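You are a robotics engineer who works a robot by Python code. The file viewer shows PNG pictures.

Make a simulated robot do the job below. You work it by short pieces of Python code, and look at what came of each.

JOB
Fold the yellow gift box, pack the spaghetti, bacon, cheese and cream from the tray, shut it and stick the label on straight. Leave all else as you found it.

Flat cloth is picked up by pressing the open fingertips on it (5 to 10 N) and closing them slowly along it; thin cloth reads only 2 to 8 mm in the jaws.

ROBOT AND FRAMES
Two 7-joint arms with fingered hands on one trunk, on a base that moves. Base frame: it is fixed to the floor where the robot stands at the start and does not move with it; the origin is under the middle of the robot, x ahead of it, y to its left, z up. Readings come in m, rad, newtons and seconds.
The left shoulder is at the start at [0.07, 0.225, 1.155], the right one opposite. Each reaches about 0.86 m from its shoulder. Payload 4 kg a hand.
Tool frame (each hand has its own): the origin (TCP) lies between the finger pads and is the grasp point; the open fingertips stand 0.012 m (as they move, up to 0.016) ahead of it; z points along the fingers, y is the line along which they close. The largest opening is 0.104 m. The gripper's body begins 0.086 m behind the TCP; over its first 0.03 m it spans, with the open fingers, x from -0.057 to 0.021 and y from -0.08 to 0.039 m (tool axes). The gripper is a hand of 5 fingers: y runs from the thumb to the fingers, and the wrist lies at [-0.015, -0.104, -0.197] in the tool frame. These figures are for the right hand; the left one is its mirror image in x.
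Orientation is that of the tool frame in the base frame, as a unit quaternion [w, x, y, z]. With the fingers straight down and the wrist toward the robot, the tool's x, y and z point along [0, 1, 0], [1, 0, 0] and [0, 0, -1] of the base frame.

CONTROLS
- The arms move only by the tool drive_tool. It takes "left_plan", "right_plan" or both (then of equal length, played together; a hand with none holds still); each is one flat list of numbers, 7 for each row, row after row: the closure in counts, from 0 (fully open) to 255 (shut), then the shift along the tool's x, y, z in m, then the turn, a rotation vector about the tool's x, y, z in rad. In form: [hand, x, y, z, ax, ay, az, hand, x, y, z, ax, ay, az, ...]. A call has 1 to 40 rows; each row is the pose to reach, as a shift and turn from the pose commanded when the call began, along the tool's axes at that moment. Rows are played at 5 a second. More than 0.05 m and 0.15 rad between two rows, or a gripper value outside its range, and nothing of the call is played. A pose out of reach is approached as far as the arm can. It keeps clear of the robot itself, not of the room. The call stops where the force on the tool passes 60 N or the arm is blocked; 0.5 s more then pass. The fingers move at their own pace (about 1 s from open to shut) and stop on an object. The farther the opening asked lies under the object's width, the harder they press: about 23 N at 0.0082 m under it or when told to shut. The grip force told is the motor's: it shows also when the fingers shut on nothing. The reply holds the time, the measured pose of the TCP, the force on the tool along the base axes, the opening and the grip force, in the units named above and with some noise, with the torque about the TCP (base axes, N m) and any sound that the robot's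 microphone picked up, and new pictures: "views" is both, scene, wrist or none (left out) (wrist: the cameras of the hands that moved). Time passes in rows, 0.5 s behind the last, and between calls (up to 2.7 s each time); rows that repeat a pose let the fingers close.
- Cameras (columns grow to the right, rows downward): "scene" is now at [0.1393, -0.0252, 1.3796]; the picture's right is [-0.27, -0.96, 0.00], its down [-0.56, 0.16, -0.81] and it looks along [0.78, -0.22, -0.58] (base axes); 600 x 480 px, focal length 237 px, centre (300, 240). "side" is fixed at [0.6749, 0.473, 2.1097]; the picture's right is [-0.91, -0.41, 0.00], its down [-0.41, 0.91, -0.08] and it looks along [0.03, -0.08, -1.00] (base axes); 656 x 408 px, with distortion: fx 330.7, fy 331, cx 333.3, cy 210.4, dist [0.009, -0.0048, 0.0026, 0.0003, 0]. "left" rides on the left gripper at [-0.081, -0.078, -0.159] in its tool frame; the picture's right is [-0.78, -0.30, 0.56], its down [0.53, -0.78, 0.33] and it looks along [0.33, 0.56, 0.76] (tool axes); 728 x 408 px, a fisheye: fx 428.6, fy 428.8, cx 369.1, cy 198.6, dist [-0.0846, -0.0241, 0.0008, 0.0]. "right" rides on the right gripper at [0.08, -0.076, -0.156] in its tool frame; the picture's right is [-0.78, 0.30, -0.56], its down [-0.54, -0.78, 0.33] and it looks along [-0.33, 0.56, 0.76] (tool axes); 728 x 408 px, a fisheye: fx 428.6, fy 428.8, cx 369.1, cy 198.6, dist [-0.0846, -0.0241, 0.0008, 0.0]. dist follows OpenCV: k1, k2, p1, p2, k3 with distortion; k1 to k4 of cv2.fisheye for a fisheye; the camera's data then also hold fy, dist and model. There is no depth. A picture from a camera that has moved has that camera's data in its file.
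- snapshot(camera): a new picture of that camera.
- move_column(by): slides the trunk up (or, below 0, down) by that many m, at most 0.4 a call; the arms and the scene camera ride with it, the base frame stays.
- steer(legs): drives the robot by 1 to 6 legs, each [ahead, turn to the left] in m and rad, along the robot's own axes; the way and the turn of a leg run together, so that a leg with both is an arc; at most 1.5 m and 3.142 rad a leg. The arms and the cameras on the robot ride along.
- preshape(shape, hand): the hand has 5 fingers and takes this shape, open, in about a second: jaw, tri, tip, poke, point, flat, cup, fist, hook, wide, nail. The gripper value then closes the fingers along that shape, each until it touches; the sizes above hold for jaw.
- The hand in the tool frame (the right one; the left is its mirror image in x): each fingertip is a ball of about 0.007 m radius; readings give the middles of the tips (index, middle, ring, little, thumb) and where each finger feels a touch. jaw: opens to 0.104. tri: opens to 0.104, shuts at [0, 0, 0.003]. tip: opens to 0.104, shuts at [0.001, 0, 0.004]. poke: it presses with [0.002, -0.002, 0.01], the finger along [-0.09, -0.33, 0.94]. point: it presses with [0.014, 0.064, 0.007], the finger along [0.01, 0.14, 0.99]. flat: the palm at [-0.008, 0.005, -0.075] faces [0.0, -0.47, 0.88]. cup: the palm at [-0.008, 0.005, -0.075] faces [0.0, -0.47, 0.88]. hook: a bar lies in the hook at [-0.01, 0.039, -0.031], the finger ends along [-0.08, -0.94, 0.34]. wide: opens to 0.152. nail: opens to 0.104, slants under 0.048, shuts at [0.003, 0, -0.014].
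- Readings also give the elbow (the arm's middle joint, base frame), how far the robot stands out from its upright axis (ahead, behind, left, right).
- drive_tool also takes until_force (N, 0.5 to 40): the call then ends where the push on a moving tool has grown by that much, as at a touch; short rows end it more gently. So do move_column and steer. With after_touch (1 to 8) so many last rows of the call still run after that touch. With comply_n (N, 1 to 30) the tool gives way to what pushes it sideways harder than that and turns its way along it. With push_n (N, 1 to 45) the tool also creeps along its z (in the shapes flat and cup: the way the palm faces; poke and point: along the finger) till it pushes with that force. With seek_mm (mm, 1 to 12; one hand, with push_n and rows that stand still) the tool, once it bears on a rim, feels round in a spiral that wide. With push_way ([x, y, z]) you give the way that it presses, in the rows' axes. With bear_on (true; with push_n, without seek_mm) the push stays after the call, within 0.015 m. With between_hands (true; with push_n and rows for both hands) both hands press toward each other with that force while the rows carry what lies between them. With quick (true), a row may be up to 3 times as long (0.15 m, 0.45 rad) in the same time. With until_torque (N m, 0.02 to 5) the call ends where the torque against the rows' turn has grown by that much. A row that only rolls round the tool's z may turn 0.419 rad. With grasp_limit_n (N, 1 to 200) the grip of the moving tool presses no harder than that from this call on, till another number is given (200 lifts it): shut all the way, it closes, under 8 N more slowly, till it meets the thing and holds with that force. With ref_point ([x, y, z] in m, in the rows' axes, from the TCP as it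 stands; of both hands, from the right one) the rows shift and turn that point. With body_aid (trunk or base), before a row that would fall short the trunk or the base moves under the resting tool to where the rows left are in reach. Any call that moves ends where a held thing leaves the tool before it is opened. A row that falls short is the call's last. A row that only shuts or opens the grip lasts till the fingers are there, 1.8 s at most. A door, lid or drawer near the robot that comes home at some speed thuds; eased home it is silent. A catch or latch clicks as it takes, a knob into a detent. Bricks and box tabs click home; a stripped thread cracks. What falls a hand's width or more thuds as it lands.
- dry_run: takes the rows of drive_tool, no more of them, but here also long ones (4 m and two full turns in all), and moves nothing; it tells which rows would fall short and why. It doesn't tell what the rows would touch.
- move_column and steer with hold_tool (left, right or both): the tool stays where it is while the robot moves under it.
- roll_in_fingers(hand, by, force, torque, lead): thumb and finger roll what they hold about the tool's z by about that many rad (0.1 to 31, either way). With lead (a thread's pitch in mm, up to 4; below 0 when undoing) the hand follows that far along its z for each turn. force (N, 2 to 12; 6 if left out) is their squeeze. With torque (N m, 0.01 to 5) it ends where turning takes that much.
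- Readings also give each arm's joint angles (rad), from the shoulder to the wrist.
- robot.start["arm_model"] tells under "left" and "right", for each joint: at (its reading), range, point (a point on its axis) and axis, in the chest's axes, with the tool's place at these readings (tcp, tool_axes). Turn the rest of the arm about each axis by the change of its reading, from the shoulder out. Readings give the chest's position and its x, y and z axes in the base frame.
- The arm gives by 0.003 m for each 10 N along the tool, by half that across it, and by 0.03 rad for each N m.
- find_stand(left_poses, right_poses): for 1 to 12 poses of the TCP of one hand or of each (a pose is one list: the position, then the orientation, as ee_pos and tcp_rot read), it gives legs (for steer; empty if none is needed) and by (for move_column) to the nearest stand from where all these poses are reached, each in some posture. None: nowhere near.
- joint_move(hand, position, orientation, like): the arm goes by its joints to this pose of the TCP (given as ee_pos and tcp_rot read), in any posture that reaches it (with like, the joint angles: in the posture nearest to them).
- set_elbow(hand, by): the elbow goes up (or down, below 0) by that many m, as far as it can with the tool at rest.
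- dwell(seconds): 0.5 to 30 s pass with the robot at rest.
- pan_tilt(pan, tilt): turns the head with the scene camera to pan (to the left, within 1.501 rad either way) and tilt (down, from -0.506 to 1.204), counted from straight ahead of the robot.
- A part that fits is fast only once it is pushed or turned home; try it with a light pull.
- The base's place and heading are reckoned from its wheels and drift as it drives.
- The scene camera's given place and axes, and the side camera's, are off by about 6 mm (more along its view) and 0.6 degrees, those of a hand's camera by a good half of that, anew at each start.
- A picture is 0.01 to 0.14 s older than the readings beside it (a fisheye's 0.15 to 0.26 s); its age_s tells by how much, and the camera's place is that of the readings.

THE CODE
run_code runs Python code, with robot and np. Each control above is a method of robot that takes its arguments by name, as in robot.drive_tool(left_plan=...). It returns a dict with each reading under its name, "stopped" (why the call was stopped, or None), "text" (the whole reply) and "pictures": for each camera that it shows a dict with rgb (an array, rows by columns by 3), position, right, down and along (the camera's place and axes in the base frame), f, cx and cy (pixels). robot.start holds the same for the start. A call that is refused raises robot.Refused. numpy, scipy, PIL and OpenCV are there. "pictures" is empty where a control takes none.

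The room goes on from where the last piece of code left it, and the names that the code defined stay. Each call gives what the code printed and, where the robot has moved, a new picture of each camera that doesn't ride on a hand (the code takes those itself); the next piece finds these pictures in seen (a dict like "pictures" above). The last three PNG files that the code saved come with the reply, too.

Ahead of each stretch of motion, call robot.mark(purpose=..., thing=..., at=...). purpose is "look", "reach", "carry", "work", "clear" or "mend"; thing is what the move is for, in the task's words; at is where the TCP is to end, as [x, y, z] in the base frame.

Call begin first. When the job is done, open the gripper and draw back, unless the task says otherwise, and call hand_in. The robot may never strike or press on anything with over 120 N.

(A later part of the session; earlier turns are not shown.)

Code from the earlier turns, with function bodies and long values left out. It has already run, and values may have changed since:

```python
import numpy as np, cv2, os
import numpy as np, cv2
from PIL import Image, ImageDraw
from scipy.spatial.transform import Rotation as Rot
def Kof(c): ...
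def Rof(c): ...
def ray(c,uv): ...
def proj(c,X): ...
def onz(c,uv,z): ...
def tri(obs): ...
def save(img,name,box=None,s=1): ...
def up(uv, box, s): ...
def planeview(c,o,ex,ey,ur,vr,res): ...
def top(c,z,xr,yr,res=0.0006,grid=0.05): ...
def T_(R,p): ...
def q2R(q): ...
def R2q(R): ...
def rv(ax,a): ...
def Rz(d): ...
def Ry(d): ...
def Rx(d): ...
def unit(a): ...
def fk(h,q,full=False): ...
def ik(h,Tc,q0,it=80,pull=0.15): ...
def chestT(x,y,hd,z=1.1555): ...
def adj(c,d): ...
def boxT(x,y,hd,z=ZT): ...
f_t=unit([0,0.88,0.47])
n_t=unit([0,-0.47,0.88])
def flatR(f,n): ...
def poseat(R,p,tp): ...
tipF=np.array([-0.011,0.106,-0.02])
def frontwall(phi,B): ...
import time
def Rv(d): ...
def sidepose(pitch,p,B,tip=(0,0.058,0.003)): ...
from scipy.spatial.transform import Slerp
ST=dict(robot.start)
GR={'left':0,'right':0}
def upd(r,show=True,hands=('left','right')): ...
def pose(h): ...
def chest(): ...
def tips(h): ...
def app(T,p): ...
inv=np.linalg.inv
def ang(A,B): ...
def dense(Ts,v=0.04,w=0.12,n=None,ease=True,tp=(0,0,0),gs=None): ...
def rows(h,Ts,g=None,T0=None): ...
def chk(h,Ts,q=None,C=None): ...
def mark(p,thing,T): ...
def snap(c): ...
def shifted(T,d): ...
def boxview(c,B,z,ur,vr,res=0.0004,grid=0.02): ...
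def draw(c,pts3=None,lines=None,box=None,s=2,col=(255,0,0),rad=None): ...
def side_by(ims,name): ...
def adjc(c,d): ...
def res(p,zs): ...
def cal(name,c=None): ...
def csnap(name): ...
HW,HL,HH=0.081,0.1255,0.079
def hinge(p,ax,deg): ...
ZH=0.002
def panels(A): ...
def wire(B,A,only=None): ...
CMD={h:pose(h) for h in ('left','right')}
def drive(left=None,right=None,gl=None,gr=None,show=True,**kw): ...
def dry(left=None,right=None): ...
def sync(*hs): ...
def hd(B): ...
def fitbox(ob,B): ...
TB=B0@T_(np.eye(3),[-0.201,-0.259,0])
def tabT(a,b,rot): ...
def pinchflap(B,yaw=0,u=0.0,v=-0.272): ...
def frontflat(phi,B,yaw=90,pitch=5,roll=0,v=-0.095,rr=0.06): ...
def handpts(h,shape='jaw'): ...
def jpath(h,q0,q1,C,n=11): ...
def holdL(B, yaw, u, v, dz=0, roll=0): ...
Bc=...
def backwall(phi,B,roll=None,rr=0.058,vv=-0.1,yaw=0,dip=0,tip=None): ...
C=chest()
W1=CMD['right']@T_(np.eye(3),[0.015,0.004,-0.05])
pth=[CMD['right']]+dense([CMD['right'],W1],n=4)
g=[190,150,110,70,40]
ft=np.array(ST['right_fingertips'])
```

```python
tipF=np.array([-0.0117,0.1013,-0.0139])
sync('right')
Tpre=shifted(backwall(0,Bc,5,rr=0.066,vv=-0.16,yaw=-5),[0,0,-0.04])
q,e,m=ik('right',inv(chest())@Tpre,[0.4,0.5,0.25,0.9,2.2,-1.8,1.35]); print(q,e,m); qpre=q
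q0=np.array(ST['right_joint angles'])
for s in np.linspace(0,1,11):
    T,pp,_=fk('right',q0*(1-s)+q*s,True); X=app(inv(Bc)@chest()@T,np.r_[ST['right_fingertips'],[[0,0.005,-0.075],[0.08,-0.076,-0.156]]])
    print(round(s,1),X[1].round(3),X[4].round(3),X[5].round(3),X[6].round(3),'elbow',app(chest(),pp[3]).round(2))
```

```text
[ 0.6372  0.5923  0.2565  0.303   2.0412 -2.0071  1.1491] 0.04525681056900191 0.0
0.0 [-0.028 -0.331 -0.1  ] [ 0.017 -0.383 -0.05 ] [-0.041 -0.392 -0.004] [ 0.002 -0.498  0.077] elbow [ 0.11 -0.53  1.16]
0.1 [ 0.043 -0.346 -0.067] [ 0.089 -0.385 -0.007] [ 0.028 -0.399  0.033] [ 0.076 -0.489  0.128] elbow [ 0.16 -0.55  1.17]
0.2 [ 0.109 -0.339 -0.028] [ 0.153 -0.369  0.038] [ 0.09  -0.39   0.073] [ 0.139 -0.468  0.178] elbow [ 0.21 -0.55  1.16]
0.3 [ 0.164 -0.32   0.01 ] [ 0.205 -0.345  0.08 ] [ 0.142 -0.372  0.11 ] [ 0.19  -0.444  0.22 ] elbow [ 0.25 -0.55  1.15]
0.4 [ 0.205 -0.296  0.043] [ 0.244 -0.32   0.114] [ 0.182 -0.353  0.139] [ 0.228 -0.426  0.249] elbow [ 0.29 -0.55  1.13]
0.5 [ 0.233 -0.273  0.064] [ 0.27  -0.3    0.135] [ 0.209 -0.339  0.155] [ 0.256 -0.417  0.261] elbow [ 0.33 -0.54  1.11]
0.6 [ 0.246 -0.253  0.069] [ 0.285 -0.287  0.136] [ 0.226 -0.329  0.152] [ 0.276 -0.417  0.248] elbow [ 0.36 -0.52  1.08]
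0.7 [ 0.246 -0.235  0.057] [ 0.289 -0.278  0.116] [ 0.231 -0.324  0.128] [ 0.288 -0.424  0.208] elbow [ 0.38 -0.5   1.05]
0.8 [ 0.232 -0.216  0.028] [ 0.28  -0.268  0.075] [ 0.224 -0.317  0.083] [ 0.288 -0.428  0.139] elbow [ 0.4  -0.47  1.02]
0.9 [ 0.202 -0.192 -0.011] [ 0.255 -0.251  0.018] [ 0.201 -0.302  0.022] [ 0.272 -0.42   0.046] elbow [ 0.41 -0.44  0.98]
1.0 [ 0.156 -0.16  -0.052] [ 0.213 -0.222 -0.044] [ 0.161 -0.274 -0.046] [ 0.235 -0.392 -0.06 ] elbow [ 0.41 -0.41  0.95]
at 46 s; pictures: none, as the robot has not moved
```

```python
Tb0=shifted(backwall(0,Bc,5,rr=0.063,vv=-0.1,yaw=-5),[0,0,-0.015])
mark('reach','back wall of the yellow gift box',Tb0)
r=upd(robot.set_elbow(hand='right',by=-0.22),hands=('right',)); print(ST['right_elbow']); sync('right')
def rotmix(A,B,s): return Slerp([0,1],Rot.from_matrix([A[:3,:3],B[:3,:3]]))(s).as_matrix()
W2=poseat(rotmix(CMD['right'],Tb0,0.55),app(Bc,[0.085,-0.225,-0.075]),tipF)
W3=poseat(rotmix(CMD['right'],Tb0,0.9),app(Bc,[0.135,-0.135,-0.04]),tipF)
pth=dense([CMD['right'],W2,W3,Tb0],tp=tipF,v=0.035)
HP=np.r_[ST['right_fingertips'],[[0.01,-0.03,-0.08],[0.0,-0.052,-0.129],[-0.015,-0.13,-0.17]]]
for T in pth:
    X=app(inv(Bc)@T,HP); print(X[1].round(3),X[4].round(3),X[5].round(3),X[6].round(3),X[7].round(3))
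q=chk('right',pth)
fold=[backwall(p,Bc,max(p,5),rr=0.063,yaw=-5) for p in range(0,121,8)]
dry(right=pth+fold)
```

```text
t 47.6 stopped: None
  right [ 0.5039 -0.4424  0.8806] F [-0.8, 0.9, 0.6] M [-0.03, 0.0, 0.01] gap 0.0961 gf 0.0 q [ 2.5   2.5  -2.26  1.86  1.78 -1.45  1.88]
  > left_still pressing with: 15
  > left_touch: [-, [0.0095, 0.0629, 0.011], -, -, [-0.0026, -0.0635, 0.0077]]
  > stops so far: 1
[0.0937, -0.4355, 0.9441]
[-0.018 -0.33  -0.104] [ 0.019 -0.377 -0.057] [-0.023 -0.399  0.028] [-0.051 -0.442  0.048] [-0.081 -0.478  0.124]
[ 0.002 -0.315 -0.102] [ 0.039 -0.364 -0.058] [-0.004 -0.395  0.024] [-0.03  -0.441  0.039] [-0.06  -0.484  0.111]
[ 0.024 -0.296 -0.098] [ 0.062 -0.348 -0.058] [ 0.018 -0.388  0.019] [-0.006 -0.436  0.029] [-0.037 -0.487  0.096]
[ 0.044 -0.276 -0.094] [ 0.084 -0.33  -0.057] [ 0.04  -0.379  0.014] [ 0.017 -0.428  0.019] [-0.013 -0.487  0.08 ]
[ 0.064 -0.255 -0.088] [ 0.105 -0.31  -0.056] [ 0.061 -0.368  0.009] [ 0.04  -0.418  0.008] [ 0.011 -0.483  0.063]
[ 0.082 -0.233 -0.082] [ 0.124 -0.289 -0.054] [ 0.082 -0.355  0.003] [ 0.062 -0.406 -0.002] [ 0.035 -0.477  0.044]
[ 0.099 -0.209 -0.075] [ 0.143 -0.267 -0.051] [ 0.102 -0.339 -0.002] [ 0.085 -0.39  -0.013] [ 0.059 -0.466  0.026]
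[ 0.115 -0.183 -0.066] [ 0.161 -0.241 -0.046] [ 0.121 -0.319 -0.005] [ 0.107 -0.369 -0.021] [ 0.083 -0.45   0.009]
[ 0.129 -0.156 -0.055] [ 0.176 -0.213 -0.04 ] [ 0.139 -0.296 -0.007] [ 0.127 -0.345 -0.029] [ 0.106 -0.429 -0.007]
[ 0.139 -0.128 -0.043] [ 0.189 -0.185 -0.032] [ 0.154 -0.272 -0.008] [ 0.144 -0.319 -0.034] [ 0.126 -0.406 -0.02 ]
[ 0.144 -0.109 -0.033] [ 0.195 -0.165 -0.024] [ 0.161 -0.254 -0.005] [ 0.153 -0.3   -0.034] [ 0.137 -0.387 -0.025]
[ 0.146 -0.1   -0.028] [ 0.197 -0.156 -0.02 ] [ 0.164 -0.246 -0.004] [ 0.157 -0.291 -0.034] [ 0.141 -0.379 -0.027]
margins 0.18 0.15 0.04 -0.01 -0.0 -0.05 -0.1 -0.15 -0.19 -0.22 -0.24 -0.25 q [ 2.97  2.57 -2.57  1.06  2.22 -1.77  1.5 ]
dry: right hand would fall short: row 5, 6, 7, 8, 9, 10, 11, 12, 13, 14, 15, 16, 17, 18, 19, 20, 21, 22, 23, 24, 25, 26, 27, 28 (row 5: joint 1, 3 at its end (1 is at the shoulder); short by 0.005 m and 0.017 rad; another posture of the arm reaches the last pose; with body_aid the robot looks for a place from which the rows are in reach)
right fingertips at the last pose, as now bent (base frame): [[0.632, -0.262, 0.965], [0.646, -0.256, 0.945], [0.654, -0.267, 0.926], [0.651, -0.294, 0.905], [0.601, -0.3, 0.988]]
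at 48 s; pictures: scene, side
```

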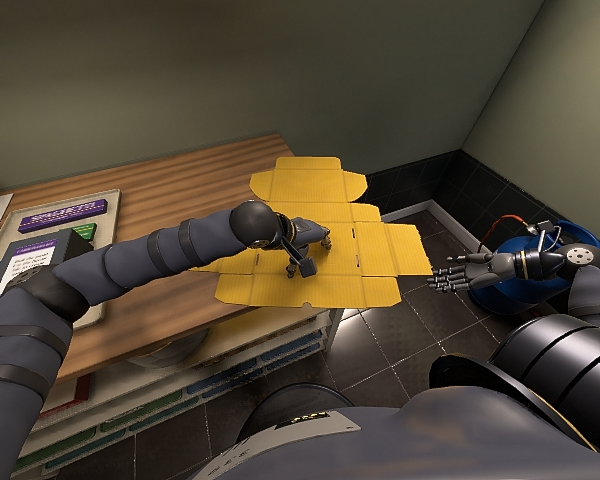

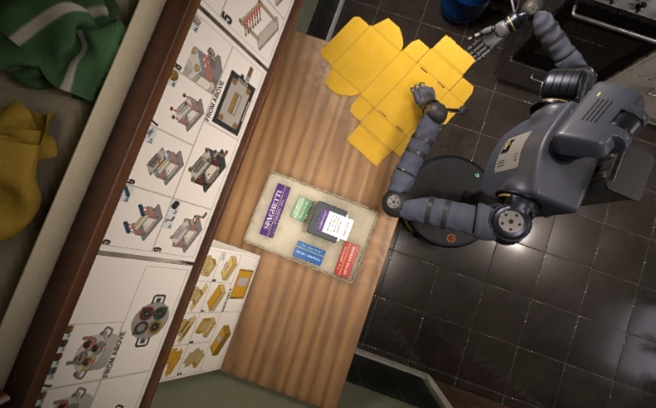

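```python
from matplotlib.path import Path as MPath
```

```text
Traceback (most recent call last):
  File "code36", line 2, in <module>
    from matplotlib.path import Path as MPath
ModuleNotFoundError: No module named 'matplotlib'
at 48 s; pictures: none, as the robot has not moved
```

```python
lib6=r'''
def seg(a,b,r0,r1,n): return [np.r_[np.array(a)*(1-s)+np.array(b)*s,r0*(1-s)+r1*s] for s in np.linspace(0,1,n)]
MCP=np.array([[0.011,0.022,-0.078],[-0.008,0.024,-0.077],[-0.026,0.020,-0.079],[-0.043,0.012,-0.085]])
def handmodel(h,ft):
    ft=np.array(ft,float).copy()
    if h=='left': ft[:,0]*=-1
    S=[]
    for i,Ln in zip(range(4),(0.094,0.101,0.096,0.082)):
        d=ft[i]-MCP[i]; l=np.linalg.norm(d); hb=np.sqrt(max(Ln**2-l**2,0))/2*0.9
        nb=np.array([0,d[2],-d[1]]); nb/=np.linalg.norm(nb)
        mid=MCP[i]+d*0.52+nb*hb
        S+=seg(ft[i],mid,0.007,0.009,5)+seg(mid,MCP[i],0.009,0.011,5)[1:]
    S+=seg(ft[4],[0.008,-0.036,-0.085],0.007,0.016,9)
    for x in (0.004,-0.017,-0.038): S+=seg([x,0.016,-0.088],[-0.015+(x+0.017)*0.7,-0.036,-0.118],0.019,0.022,4)
    S+=seg([-0.015,-0.055,-0.132],[-0.015,-0.104,-0.197],0.036,0.047,4)
    S+=[np.r_[0.082,-0.083,-0.166,0.024],np.r_[0.045,-0.08,-0.165,0.012]]
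    S=np.array(S)
    if h=='left': S[:,0]*=-1
    return S
def polydist(X,poly):
    # X: n x 3 in panel frame (plane z=ZH); distance to the filled polygon
    p=poly[:,:2]; a=p[:-1]; b=p[1:]; x=X[:,None,:2]; d=b-a
    t=np.clip(((x-a)*d).sum(-1)/(d*d).sum(-1),0,1); e=np.linalg.norm(x-(a+t[...,None]*d),axis=-1).min(1)
    cond=((a[:,1]>x[...,1])!=(b[:,1]>x[...,1]))&(x[...,0]<(d[:,0]*(x[...,1]-a[:,1])/np.where(abs(d[:,1])<1e-12,1e-12,d[:,1])+a[:,0]))
    ins=cond.sum(1)%2==1
    return np.hypot(np.where(ins,0,e),X[:,2]-ZH)-0.0017
def boxdist(X,lo,hi):
    q=np.maximum(np.array(lo)-X,X-np.array(hi)); return np.linalg.norm(np.maximum(q,0),axis=1)+np.minimum(q.max(1),0)
def clear(T,S,B,A,skip=()):
    X=app(T,S[:,:3]); o={}
    for k,(Tp,poly) in panels(A).items():
        if k in skip: continue
        d=polydist(app(inv(B@Tp),X),poly)-S[:,3]; o[k]=(d.min(),int(d.argmin()))
    Xt=app(inv(TB),X)
    d=np.minimum(boxdist(Xt,[0,0,-0.03],[0.65,1.3,0]),boxdist(Xt,[0.01,0.01,-0.9],[0.06,0.06,0]))-S[:,3]; o['table']=(d.min(),int(d.argmin()))
    return o
def near(o,lim=0.012): return ' '.join('%s:%.0f(%d)'%(k,v[0]*1000,v[1]) for k,v in sorted(o.items(),key=lambda kv:kv[1][0]) if v[0]<lim)
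def h2h(Ta,Sa,Tb,Sb):
    A=app(Ta,Sa[:,:3]); Bb=app(Tb,Sb[:,:3])
    return (np.linalg.norm(A[:,None]-Bb[None],axis=-1)-Sa[:,3][:,None]-Sb[:,3][None]).min()
'''
open('lib6.py','w').write(lib6); exec(lib6)
FTflat=np.array(ST['right_fingertips']); SRflat=handmodel('right',FTflat)
def drawhand(c,T,S,im=None,**kw):
    box=kw.get('box') or (0,0,c['rgb'].shape[1],c['rgb'].shape[0]); s=kw.get('s',2)
    im=im or draw(c,box=box,s=s); d=ImageDraw.Draw(im)
    for X,r_ in zip(app(T,S[:,:3]),S[:,3]):
        dd=(X-c['position'])@np.array(c['along'])
        if dd<0.06: continue
        u,v=(proj(c,X)-box[:2]+0.5)*s-0.5; rr=r_*c['f']*s/dd; d.ellipse([u-rr,v-rr,u+rr,v+rr],outline=(0,255,0))
    return im
cs=csnap('scene')
side_by([drawhand(cs,pose('right'),SRflat,box=(410,200,590,320),s=5),drawhand(cs,pose('left'),handmodel('left',ST['left_fingertips']),box=(220,180,350,300),s=5)],'a.png')
q0=np.array(ST['right_joint angles']); C=chest()
for name,p,yw,mix in (('a',[0.03,-0.3,-0.09],0,0.3),('b',[0.085,-0.225,-0.08],0,0.55),('c',[0.12,-0.2,-0.08],-25,1),('d',[0.1,-0.25,-0.1],-35,0.8),('e',[0.05,-0.33,-0.08],-40,0.7),('f',[-0.028,-0.331,-0.1],0,0)):
    T=poseat(Rz(yw)@rotmix(CMD['right'],Tb0,mix),app(Bc,p),tipF)
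    q,e,m=ik('right',inv(C)@T,[0.0,0.5,0.4,1.3,2.0,-1.6,1.5]); o=[]; dev=0; low=9
    for s in np.linspace(0,1,21):
        Ts=C@fk('right',q0*(1-s)+q*s); cc=clear(Ts,SRflat,Bc,{}); o.append(min(v[0] for v in cc.values()))
        a,b=CMD['right'][:3,3],T[:3,3]; t=np.clip((Ts[:3,3]-a)@(b-a)/((b-a)@(b-a)+1e-9),0,1); dev=max(dev,np.linalg.norm(Ts[:3,3]-a-t*(b-a))); low=min(low,Ts[2,3])
    print(name,q.round(2),round(e,3),round(m,2),'clear',round(min(o),3),'dev',round(dev,3),'low',round(low,3),T[:3,3])
```

```text
a [-0.38  0.74  0.68  1.49  2.03 -1.54  1.66] 0.0 0.47 clear -0.008 dev 0.194 low 0.881 [ 0.5529 -0.4555  0.8912]
b [-0.04  0.69  0.43  1.23  2.11 -1.61  1.54] 0.0 0.4 clear -0.008 dev 0.218 low 0.881 [ 0.6185 -0.423   0.8941]
c [ 0.08  0.37  0.67  1.02  2.13 -1.69  1.26] 0.0 0.32 clear -0.004 dev 0.285 low 0.868 [ 0.6194 -0.4285  0.8682]
d [-0.14  0.24  0.84  1.39  2.   -1.43  1.42] 0.0 0.57 clear -0.009 dev 0.329 low 0.862 [ 0.585  -0.4503  0.8616]
e [-0.3   0.23  1.03  1.57  1.99 -1.42  1.58] 0.0 0.58 clear 0.006 dev 0.352 low 0.881 [ 0.5151 -0.5011  0.8872]
f [-0.6   0.62  0.89  1.86  1.74 -1.5   1.9 ] 0.0 0.51 clear -0.012 dev 0.225 low 0.881 [ 0.5044 -0.442   0.8818]
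at 50 s; pictures: a.png
```

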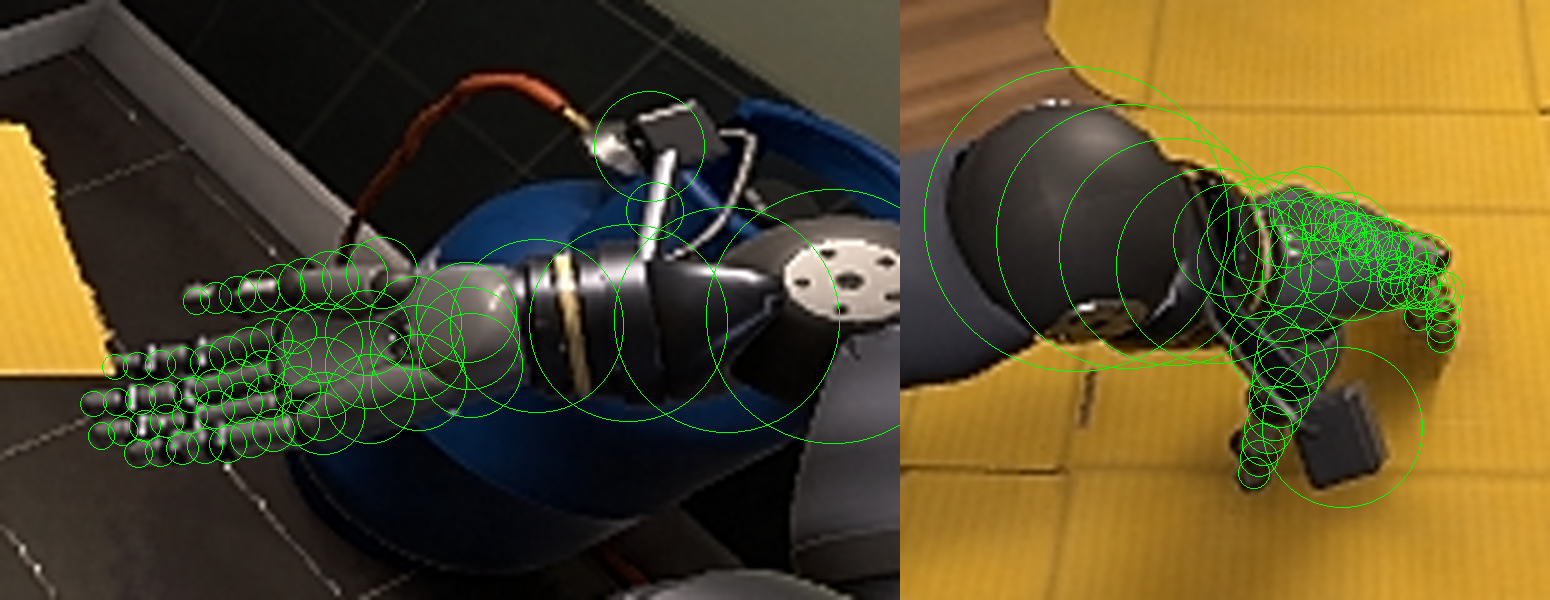

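```python
rng=np.random.default_rng(0); best=[]
Ssub=SRflat[::2]
t=time.time()
while time.time()-t<40:
    p=np.array([rng.uniform(-0.05,0.16),rng.uniform(-0.42,-0.22),rng.uniform(-0.12,0.0)])
    T=poseat(Rz(rng.uniform(-35,15))@rotmix(CMD['right'],Tb0,rng.uniform(0,0.8)),app(Bc,p),tipF)
    s=rng.uniform(0,1)
    qs=np.array([-0.2,0.6,0.6,1.4,2.0,-1.6,1.6])*(1-s)+np.array([0.5,1.4,-0.8,1.4,2.5,-1.2,1.3])*s
    q,e,m=ik('right',inv(C)@T,qs,14,0)
    if e>0.002 or m<0.1 or q[1]>1.35: continue
    o=9; dev=0
    for s in np.linspace(0,1,16)[1:]:
        Ts=C@fk('right',q0*(1-s)+q*s); cc=clear(Ts,Ssub,Bc,{},skip=('F','eFL','eBL','dL','oL','iL','floor')); o=min(o,min(v[0] for v in cc.values()))
        a,b=CMD['right'][:3,3],T[:3,3]; tt=np.clip((Ts[:3,3]-a)@(b-a)/((b-a)@(b-a)+1e-9),0,1); dev=max(dev,np.linalg.norm(Ts[:3,3]-a-tt*(b-a)))
        if o<0.012: break
    if o>=0.012: best.append((dev,o,p,q,T))
best.sort(key=lambda x:x[0])
for b in best[:12]: print(round(b[0],3),round(b[1],3),b[2].round(3),b[3].round(2))
print(len(best))
```

```text
0.136 0.04 [ 0.031 -0.361 -0.018] [-0.34  1.09  0.48  1.05  2.5  -1.81  1.39]
0.147 0.014 [ 0.035 -0.365 -0.037] [-0.81  1.18  0.8   1.46  2.29 -1.43  1.59]
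0.149 0.04 [ 0.059 -0.336 -0.009] [-0.05  1.06  0.37  1.03  2.32 -1.86  1.5 ]
0.151 0.027 [ 0.049 -0.355 -0.032] [-0.31  0.99  0.66  1.28  2.15 -1.71  1.63]
0.155 0.022 [ 0.078 -0.314 -0.005] [ 0.04  1.    0.3   0.94  2.41 -1.85  1.46]
0.155 0.015 [ 0.015 -0.386 -0.043] [-0.76  1.09  0.77  1.31  2.4  -1.55  1.45]
0.156 0.1 [ 0.078 -0.404 -0.044] [-0.28  1.31  0.18  0.95  2.56 -1.62  1.31]
0.157 0.013 [ 0.049 -0.348 -0.034] [-0.36  0.93  0.76  1.5   1.97 -1.62  1.82]
0.158 0.119 [ 0.102 -0.406 -0.012] [ 0.1   1.27  0.01  0.79  2.44 -1.76  1.38]
0.16 0.029 [ 0.071 -0.233 -0.115] [ 0.17  1.22 -0.56  1.16  2.74 -1.37  1.15]
0.163 0.022 [ 0.11  -0.352 -0.008] [-0.74  1.14  0.83  1.63  2.11 -1.07  2.03]
0.163 0.021 [ 0.126 -0.323 -0.02 ] [-0.62  0.99  0.74  1.83  1.79 -0.87  2.37]
109
at 50 s; pictures: none, as the robot has not moved
```

```python
_,_,p,qj,Tj=best[2]
mark('mend','right arm posture, on the way to the back wall',Tj)
r=upd(robot.joint_move(hand='right',position=[float(x) for x in Tj[:3,3]],orientation=R2q(Tj[:3,:3]),like=[float(x) for x in qj]),hands=('right',)); sync('right')
W2=poseat(Rz(-8)@rotmix(CMD['right'],Tb0,0.45),app(Bc,[0.105,-0.245,-0.055]),tipF)
W3=poseat(rotmix(CMD['right'],Tb0,0.9),app(Bc,[0.138,-0.135,-0.035]),tipF)
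pth=dense([CMD['right'],W2,W3,Tb0],tp=tipF,v=0.035)
fold=[backwall(p,Bc,max(p,5),rr=0.063,yaw=-5) for p in range(0,121,8)]
for T in pth: print(app(inv(Bc)@T,tipF).round(3),near(clear(T,SRflat,Bc,{})))
HL_=pose('left'); SLj=handmodel('left',ST['left_fingertips'])
for p,T in zip(range(0,121,8),fold): print(p,near(clear(T,SRflat,Bc,{'B':p})),'| L:',near(clear(HL_,SLj,Bc,{'B':p},skip=('floor','F','table')),0.03))
q=chk('right',pth+fold)
dry(right=pth+fold)
```

```text
t 55.5 stopped: None
  right [ 0.571  -0.5097  0.9694] F [0.3, -0.8, -0.5] M [0.02, 0.02, 0.01] gap 0.0961 gf 0.0 q [-0.05  1.05  0.38  1.03  2.31 -1.87  1.5 ]
  > left_still pressing with: 15
  > left_touch: [-, [0.009, 0.062, 0.0114], -, -, [-0.0033, -0.0623, 0.0079]]
  > stops so far: 1
[ 0.067 -0.324 -0.019] 
[ 0.079 -0.303 -0.035] 
[ 0.092 -0.277 -0.049] 
[ 0.103 -0.249 -0.055] 
[ 0.114 -0.221 -0.053] 
[ 0.124 -0.191 -0.048] 
[ 0.132 -0.16  -0.041] 
[ 0.139 -0.13  -0.033] 
[ 0.143 -0.109 -0.026] 
[ 0.144 -0.1   -0.022] 
0 dR:-1(36) eBR:5(27) lid:5(0) B:7(9) | L: table:4(36)
8 eBR:1(27) dR:3(37) B:6(27) lid:7(0) | L: table:4(36)
16 eBR:1(27) dR:3(37) B:6(27) lid:7(0) | L: table:4(36)
24 eBR:1(27) dR:3(37) B:6(27) lid:7(0) | L: table:4(36)
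32 eBR:1(27) dR:3(37) B:6(27) lid:7(0) | L: table:4(36)
40 eBR:1(27) dR:3(37) B:6(27) lid:7(0) | L: table:4(36)
48 eBR:1(27) dR:3(37) B:6(27) lid:7(0) | L: table:4(36)
56 eBR:1(27) dR:3(37) B:6(27) lid:7(0) | L: table:4(36)
64 eBR:1(27) dR:3(37) B:6(27) lid:7(0) | L: table:4(36)
72 eBR:1(27) dR:3(37) B:6(27) lid:7(0) | L: table:4(36)
80 eBR:1(27) dR:3(37) B:6(27) lid:7(0) | L: table:4(36)
88 eBR:1(27) dR:3(37) B:6(27) lid:7(0) | L: table:4(36)
96 eBR:1(27) dR:3(37) B:6(27) lid:7(0) | L: table:4(36)
104 eBR:1(27) dR:3(37) B:6(27) lid:7(0) | L: table:4(36)
112 eBR:1(27) dR:3(37) B:6(27) lid:7(0) | L: table:4(36) lid:25(53) B:27(31)
120 eBR:1(27) dR:3(37) B:6(27) lid:7(0) | L: table:4(36) lid:7(53) tuck:15(60) B:16(30)
margins 0.16 0.19 0.23 0.26 0.23 0.19 0.15 0.11 0.14 0.15 0.17 0.17 0.13 0.1 0.09 0.08 0.07 0.08 0.09 0.1 0.13 0.15 0.18 0.22 0.26 0.3 q [ 0.15  0.81  0.09  1.45  2.2  -1.71 -0.39]
dry: every row is in reach
right fingertips at the last pose, as now bent (base frame): [[0.631, -0.262, 0.965], [0.645, -0.255, 0.945], [0.653, -0.267, 0.926], [0.65, -0.293, 0.905], [0.599, -0.299, 0.988]]
at 57 s; pictures: scene, side
```

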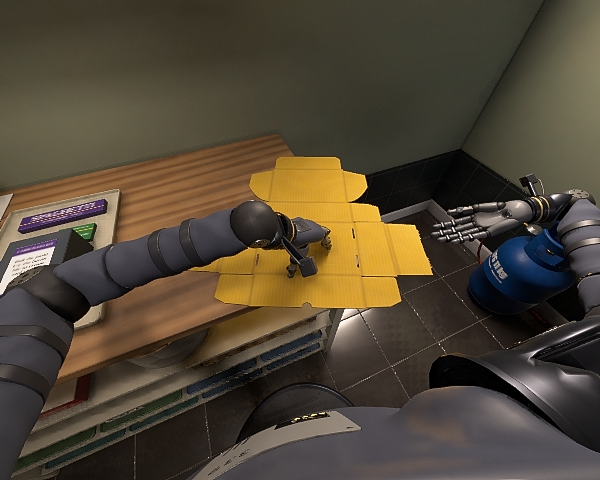

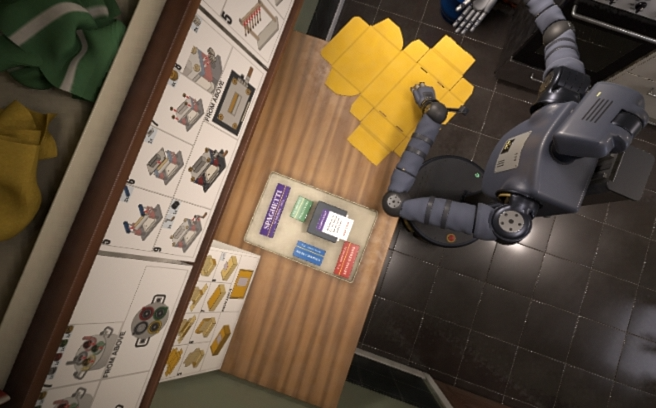

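```python
FTflat=np.array(ST['right_fingertips']); print(FTflat, np.c_[FTflat@f_t,FTflat@n_t]); SRflat=handmodel('right',FTflat); tipF=FTflat[1].copy()
Tb0=shifted(backwall(0,Bc,3,rr=0.063,yaw=-4),[0,0,-0.015])
W2=poseat(Rz(-8)@rotmix(CMD['right'],Tb0,0.45),app(Bc,[0.105,-0.245,-0.06]),tipF)
W3=poseat(rotmix(CMD['right'],Tb0,0.9),app(Bc,[0.138,-0.135,-0.04]),tipF)
pth=dense([CMD['right'],W2,W3,Tb0],tp=tipF,v=0.035)
phis=list(range(0,113,7))
fold=[backwall(p,Bc,max(p,3),rr=0.063,yaw=-4) for p in phis]
for T in pth: print(app(inv(Bc)@T,tipF).round(3),near(clear(T,SRflat,Bc,{})))
for p,T in list(zip(phis,fold))[::4]: print(p,near(clear(T,SRflat,Bc,{'B':p})))
dry(right=pth+fold+[backwall(125,Bc,rr=0.063,yaw=-4)])
```

```text
[[ 0.0124  0.0961 -0.0251]
 [-0.0103  0.1048 -0.0195]
 [-0.033   0.0986 -0.0236]
 [-0.0538  0.073  -0.033 ]
 [ 0.041   0.056  -0.0471]] [[ 0.0729 -0.0674]
 [ 0.0833 -0.0666]
 [ 0.0759 -0.0673]
 [ 0.0488 -0.0635]
 [ 0.0272 -0.0679]]
[ 0.068 -0.327 -0.024] 
[ 0.079 -0.305 -0.04 ] 
[ 0.092 -0.278 -0.054] 
[ 0.103 -0.25  -0.06 ] 
[ 0.114 -0.221 -0.059] 
[ 0.124 -0.19  -0.054] 
[ 0.132 -0.158 -0.047] 
[ 0.139 -0.128 -0.038] 
[ 0.143 -0.108 -0.027] 
[ 0.144 -0.1   -0.022] dR:9(37)
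0 dR:-5(36) eBR:-3(27) lid:-1(0) B:0(9) oR:10(27)
28 eBR:-5(27) dR:-2(36) B:0(9) lid:0(0) oR:9(27)
56 eBR:-5(27) dR:-2(36) B:0(9) lid:0(0) oR:10(27)
84 eBR:-5(27) dR:-2(36) B:0(9) lid:0(0) oR:11(27)
112 eBR:-5(27) dR:-2(36) B:0(9) lid:0(0) oR:11(27)
dry: every row is in reach
right fingertips at the last pose, as now bent (base frame): [[0.62, -0.258, 0.957], [0.636, -0.252, 0.938], [0.645, -0.264, 0.92], [0.644, -0.291, 0.9], [0.587, -0.295, 0.979]]
at 59 s; pictures: scene, side
```

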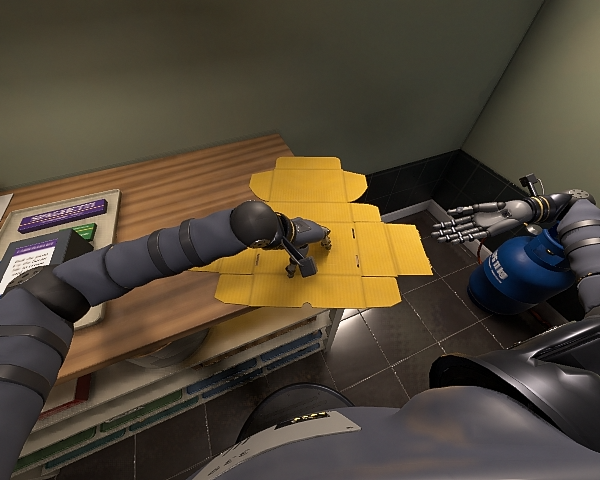

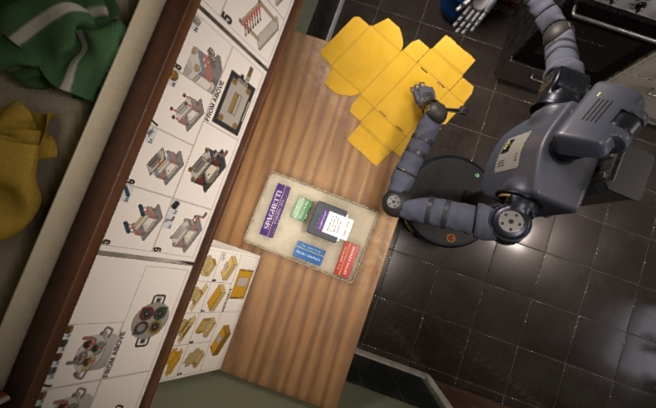

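```python
mark('reach','back wall of the yellow gift box',Tb0)
r=drive(right=pth,show=False); print(r['stopped'],ST['right_ft_force'],ST.get('right_touch'))
mark('work','back wall of the yellow gift box',fold[-1])
r=drive(right=fold[:9])
print(ST['left_ft_force'],ST['left_torque'],ST['left_ee_pos'])
def look(B,A,names=('scene','side'),extra=[]):
    ims=[]
    for n in names:
        c=csnap(n)
        if n in('scene','side'):
            u,v=proj(c,app(B,[0.03,0,0.06])); hw=135 if n=='scene' else 100; s=3 if n=='scene' else 4
            H_,W_=c['rgb'].shape[:2]; x0=int(np.clip(u-hw,0,W_-2*hw)); y0=int(np.clip(v-hw,0,H_-2*hw))
            ims.append(draw(c,lines=(wire(B,A) if A is not None else [])+extra,box=(x0,y0,x0+2*hw,y0+2*hw),s=s))
        else: draw(c,lines=(wire(B,A) if A is not None else [])+extra).save(n+'.png')
    if ims: side_by(ims,'a.png')
look(Bc,{'B':56},('left','right','scene','side'))
```

```text
None [0.9, 0.7, 0.3] [[0.0058, -0.0008, 0.0018], [-0.0119, -0.0012, 0.0031], [-0.0264, -0.0005, 0.001], [-0.0414, -0.001, -0.0134], [-0.0008, -0.0036, 0.0023]]
t 63.5 stopped: None
  right [ 0.6279 -0.3321  0.9775] F [3.2, -0.3, -3.4] M [-0.17, 0.22, -0.11] gap 0.0001 gf 0.0 q [ 0.42  0.62  0.12  1.02  2.28 -1.92  0.65]
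  > left_still pressing with: 15
  > left_touch: [-, [0.0104, 0.0624, 0.0113], -, -, [-0.0038, -0.0634, 0.0082]]
  > right_touch: [[0.0105, 0.0929, -0.0202], -, [-0.0328, 0.0946, -0.0186], [-0.0554, 0.0729, -0.032], [0.0419, 0.0509, -0.0421]]
  > right joints allow a turn about the tool's z of: [0.698, -1.396]
  > stops so far: 1
  err right [-0.0003 -0.     -0.0011] 0.006
[-0.3, 1.7, 17.0] [-0.19, -0.21, -0.08] [0.5772, -0.1315, 0.893]
at 66 s; pictures: scene, side, left.png, right.png, a.png
```

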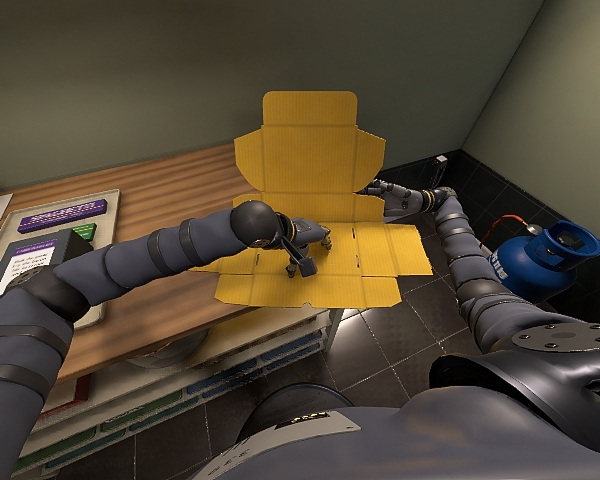

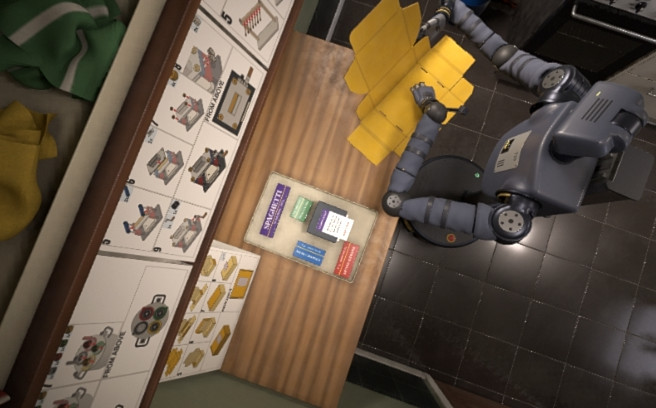

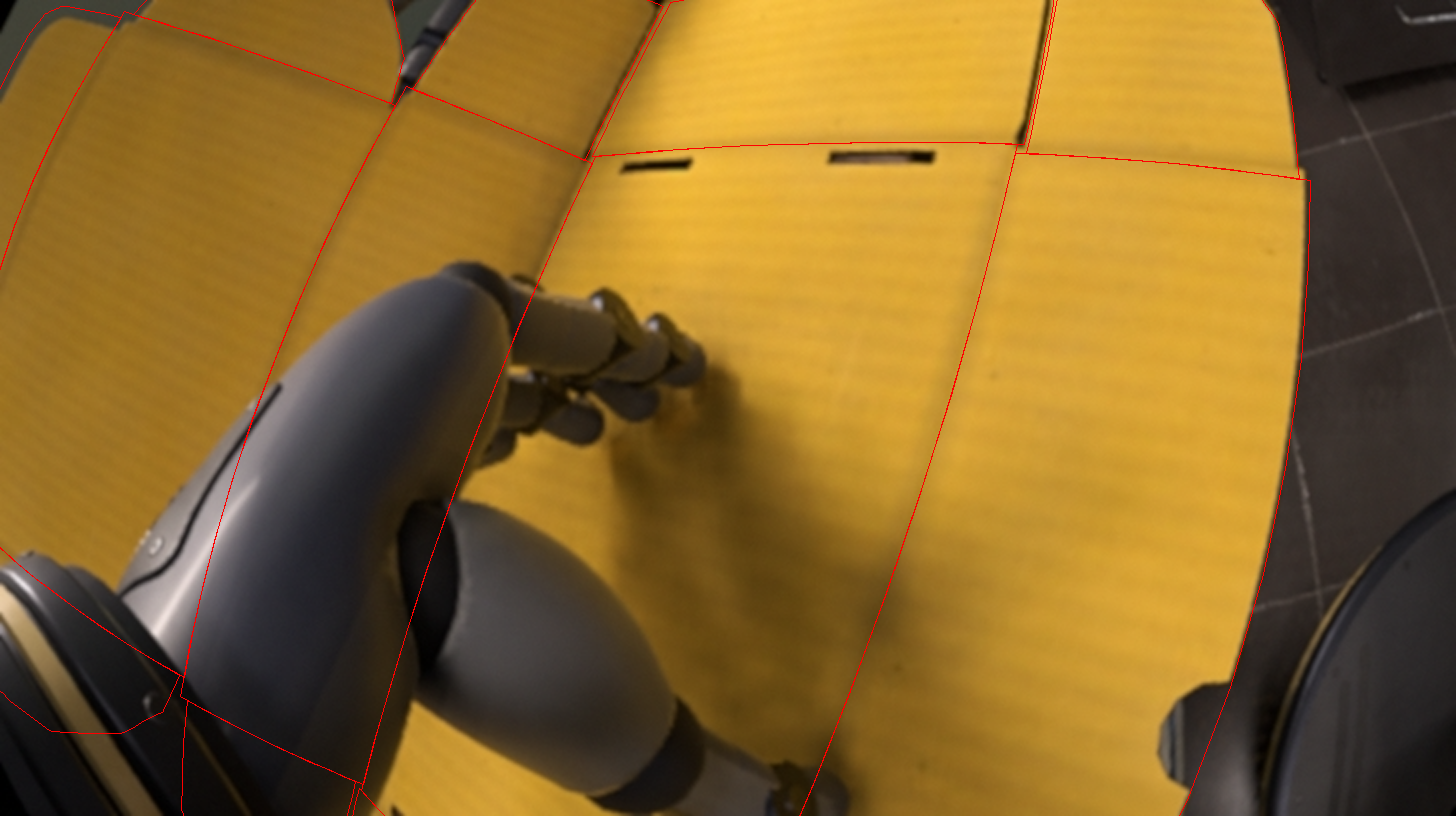

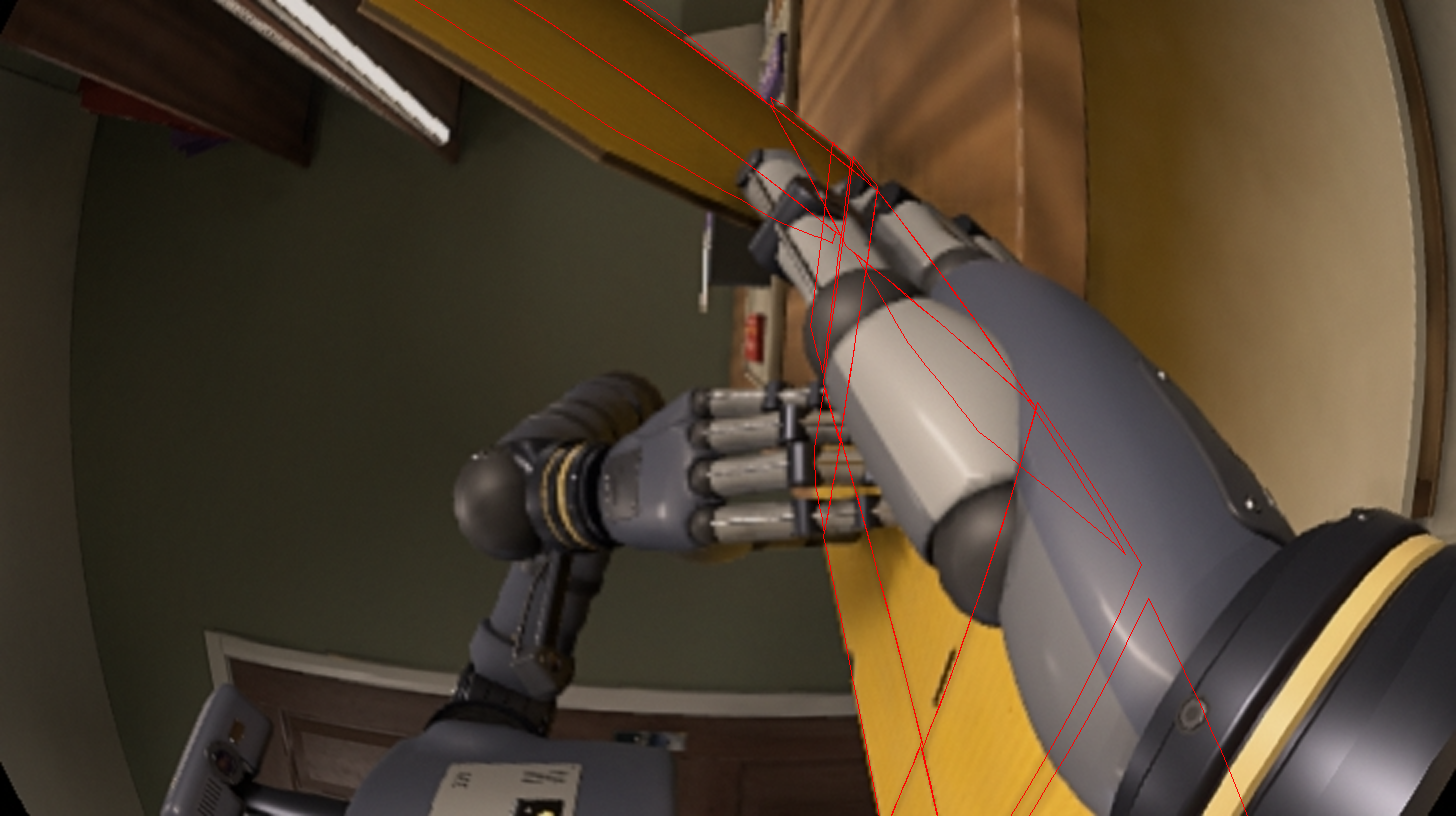

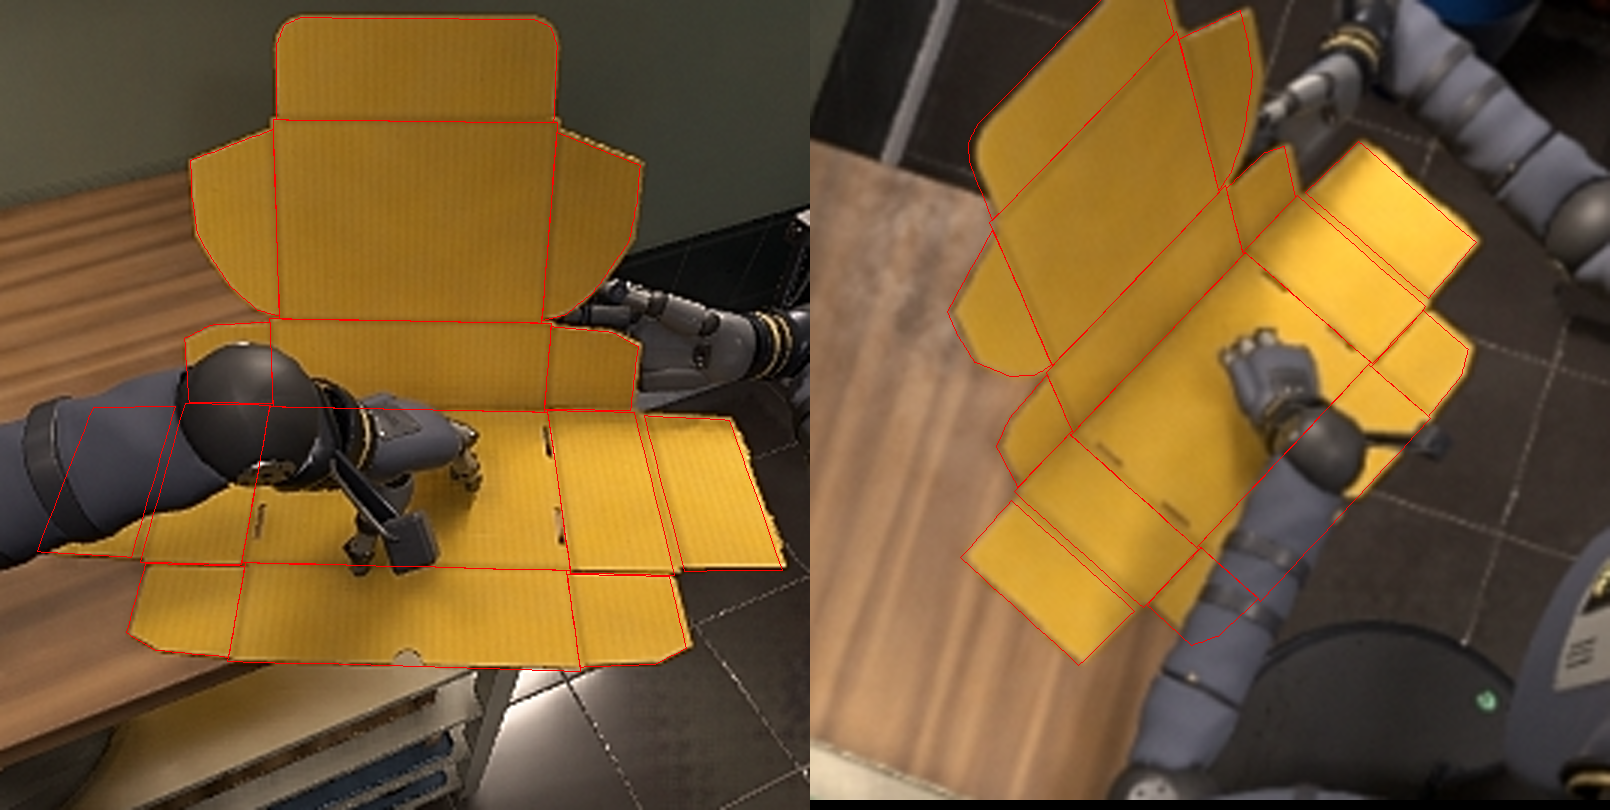

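```python
_upd=upd
def upd(r,show=True,hands=('left','right')):
    if 'left_ee_pos' in r:
        for k in [k for k in ST if k.endswith('_touch') or 'pressing' in k or 'mean force' in k]: ST.pop(k)
    return _upd(r,show,hands)
f2=[backwall(p,Bc,rr=0.063,yaw=-4) for p in (63,70,77,84,91,98,105,110,114,116)]
r=drive(right=f2)
print(ST['left_ft_force'],ST['left_torque'],ST['left_ee_pos'])
look(Bc,{'B':116}); os.rename('a.png','b.png')
f3=[backwall(p,Bc,rr=0.063,yaw=-4) for p in (112,105,98,92,87,85)]
r=drive(right=f3)
look(Bc,{'B':90},('right','scene','side'))
```

```text
t 70.0 stopped: None
  right [ 0.5548 -0.3075  0.9197] F [2.4, -0.8, 0.8] M [0.04, 0.03, -0.17] gap 0.0001 gf 0.0 q [ 0.17  0.74  0.15  1.43  2.14 -1.79 -0.3 ]
  > left_still pressing with: 15
  > left_touch: [-, [0.0085, 0.0629, 0.0111], -, -, [-0.0033, -0.0626, 0.0077]]
  > right_touch: [[0.0113, 0.093, -0.0185], -, -, [-0.0554, 0.073, -0.0324], [0.0391, 0.0495, -0.0418]]
  > right joints allow a turn about the tool's z of: [3.142, -0.698]
  > stops so far: 1
  err right [-0.0001 -0.0007 -0.001 ] 0.004
[-1.7, 1.6, 14.6] [-0.18, -0.15, -0.1] [0.5767, -0.1314, 0.8929]
t 72.7 stopped: None
  right [ 0.5832 -0.3177  0.9608] F [1.2, -0.3, 0.6] M [-0.01, -0.13, -0.06] gap 0.0001 gf 0.1 q [ 0.32  0.75  0.02  1.22  2.31 -1.85  0.16]
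  > left_still pressing with: 15
  > left_touch: [-, [0.0083, 0.0613, 0.0109], -, -, [-0.0037, -0.0636, 0.008]]
  > right_touch: [-, -, [-0.0329, 0.0951, -0.02], [-0.0556, 0.0739, -0.0336], -]
  > right joints allow a turn about the tool's z of: [1.571, -0.873]
  > stops so far: 1
  err right [-0.0023 -0.0003 -0.0002] 0.009
at 74 s; pictures: scene, side, b.png, right.png, a.png
```

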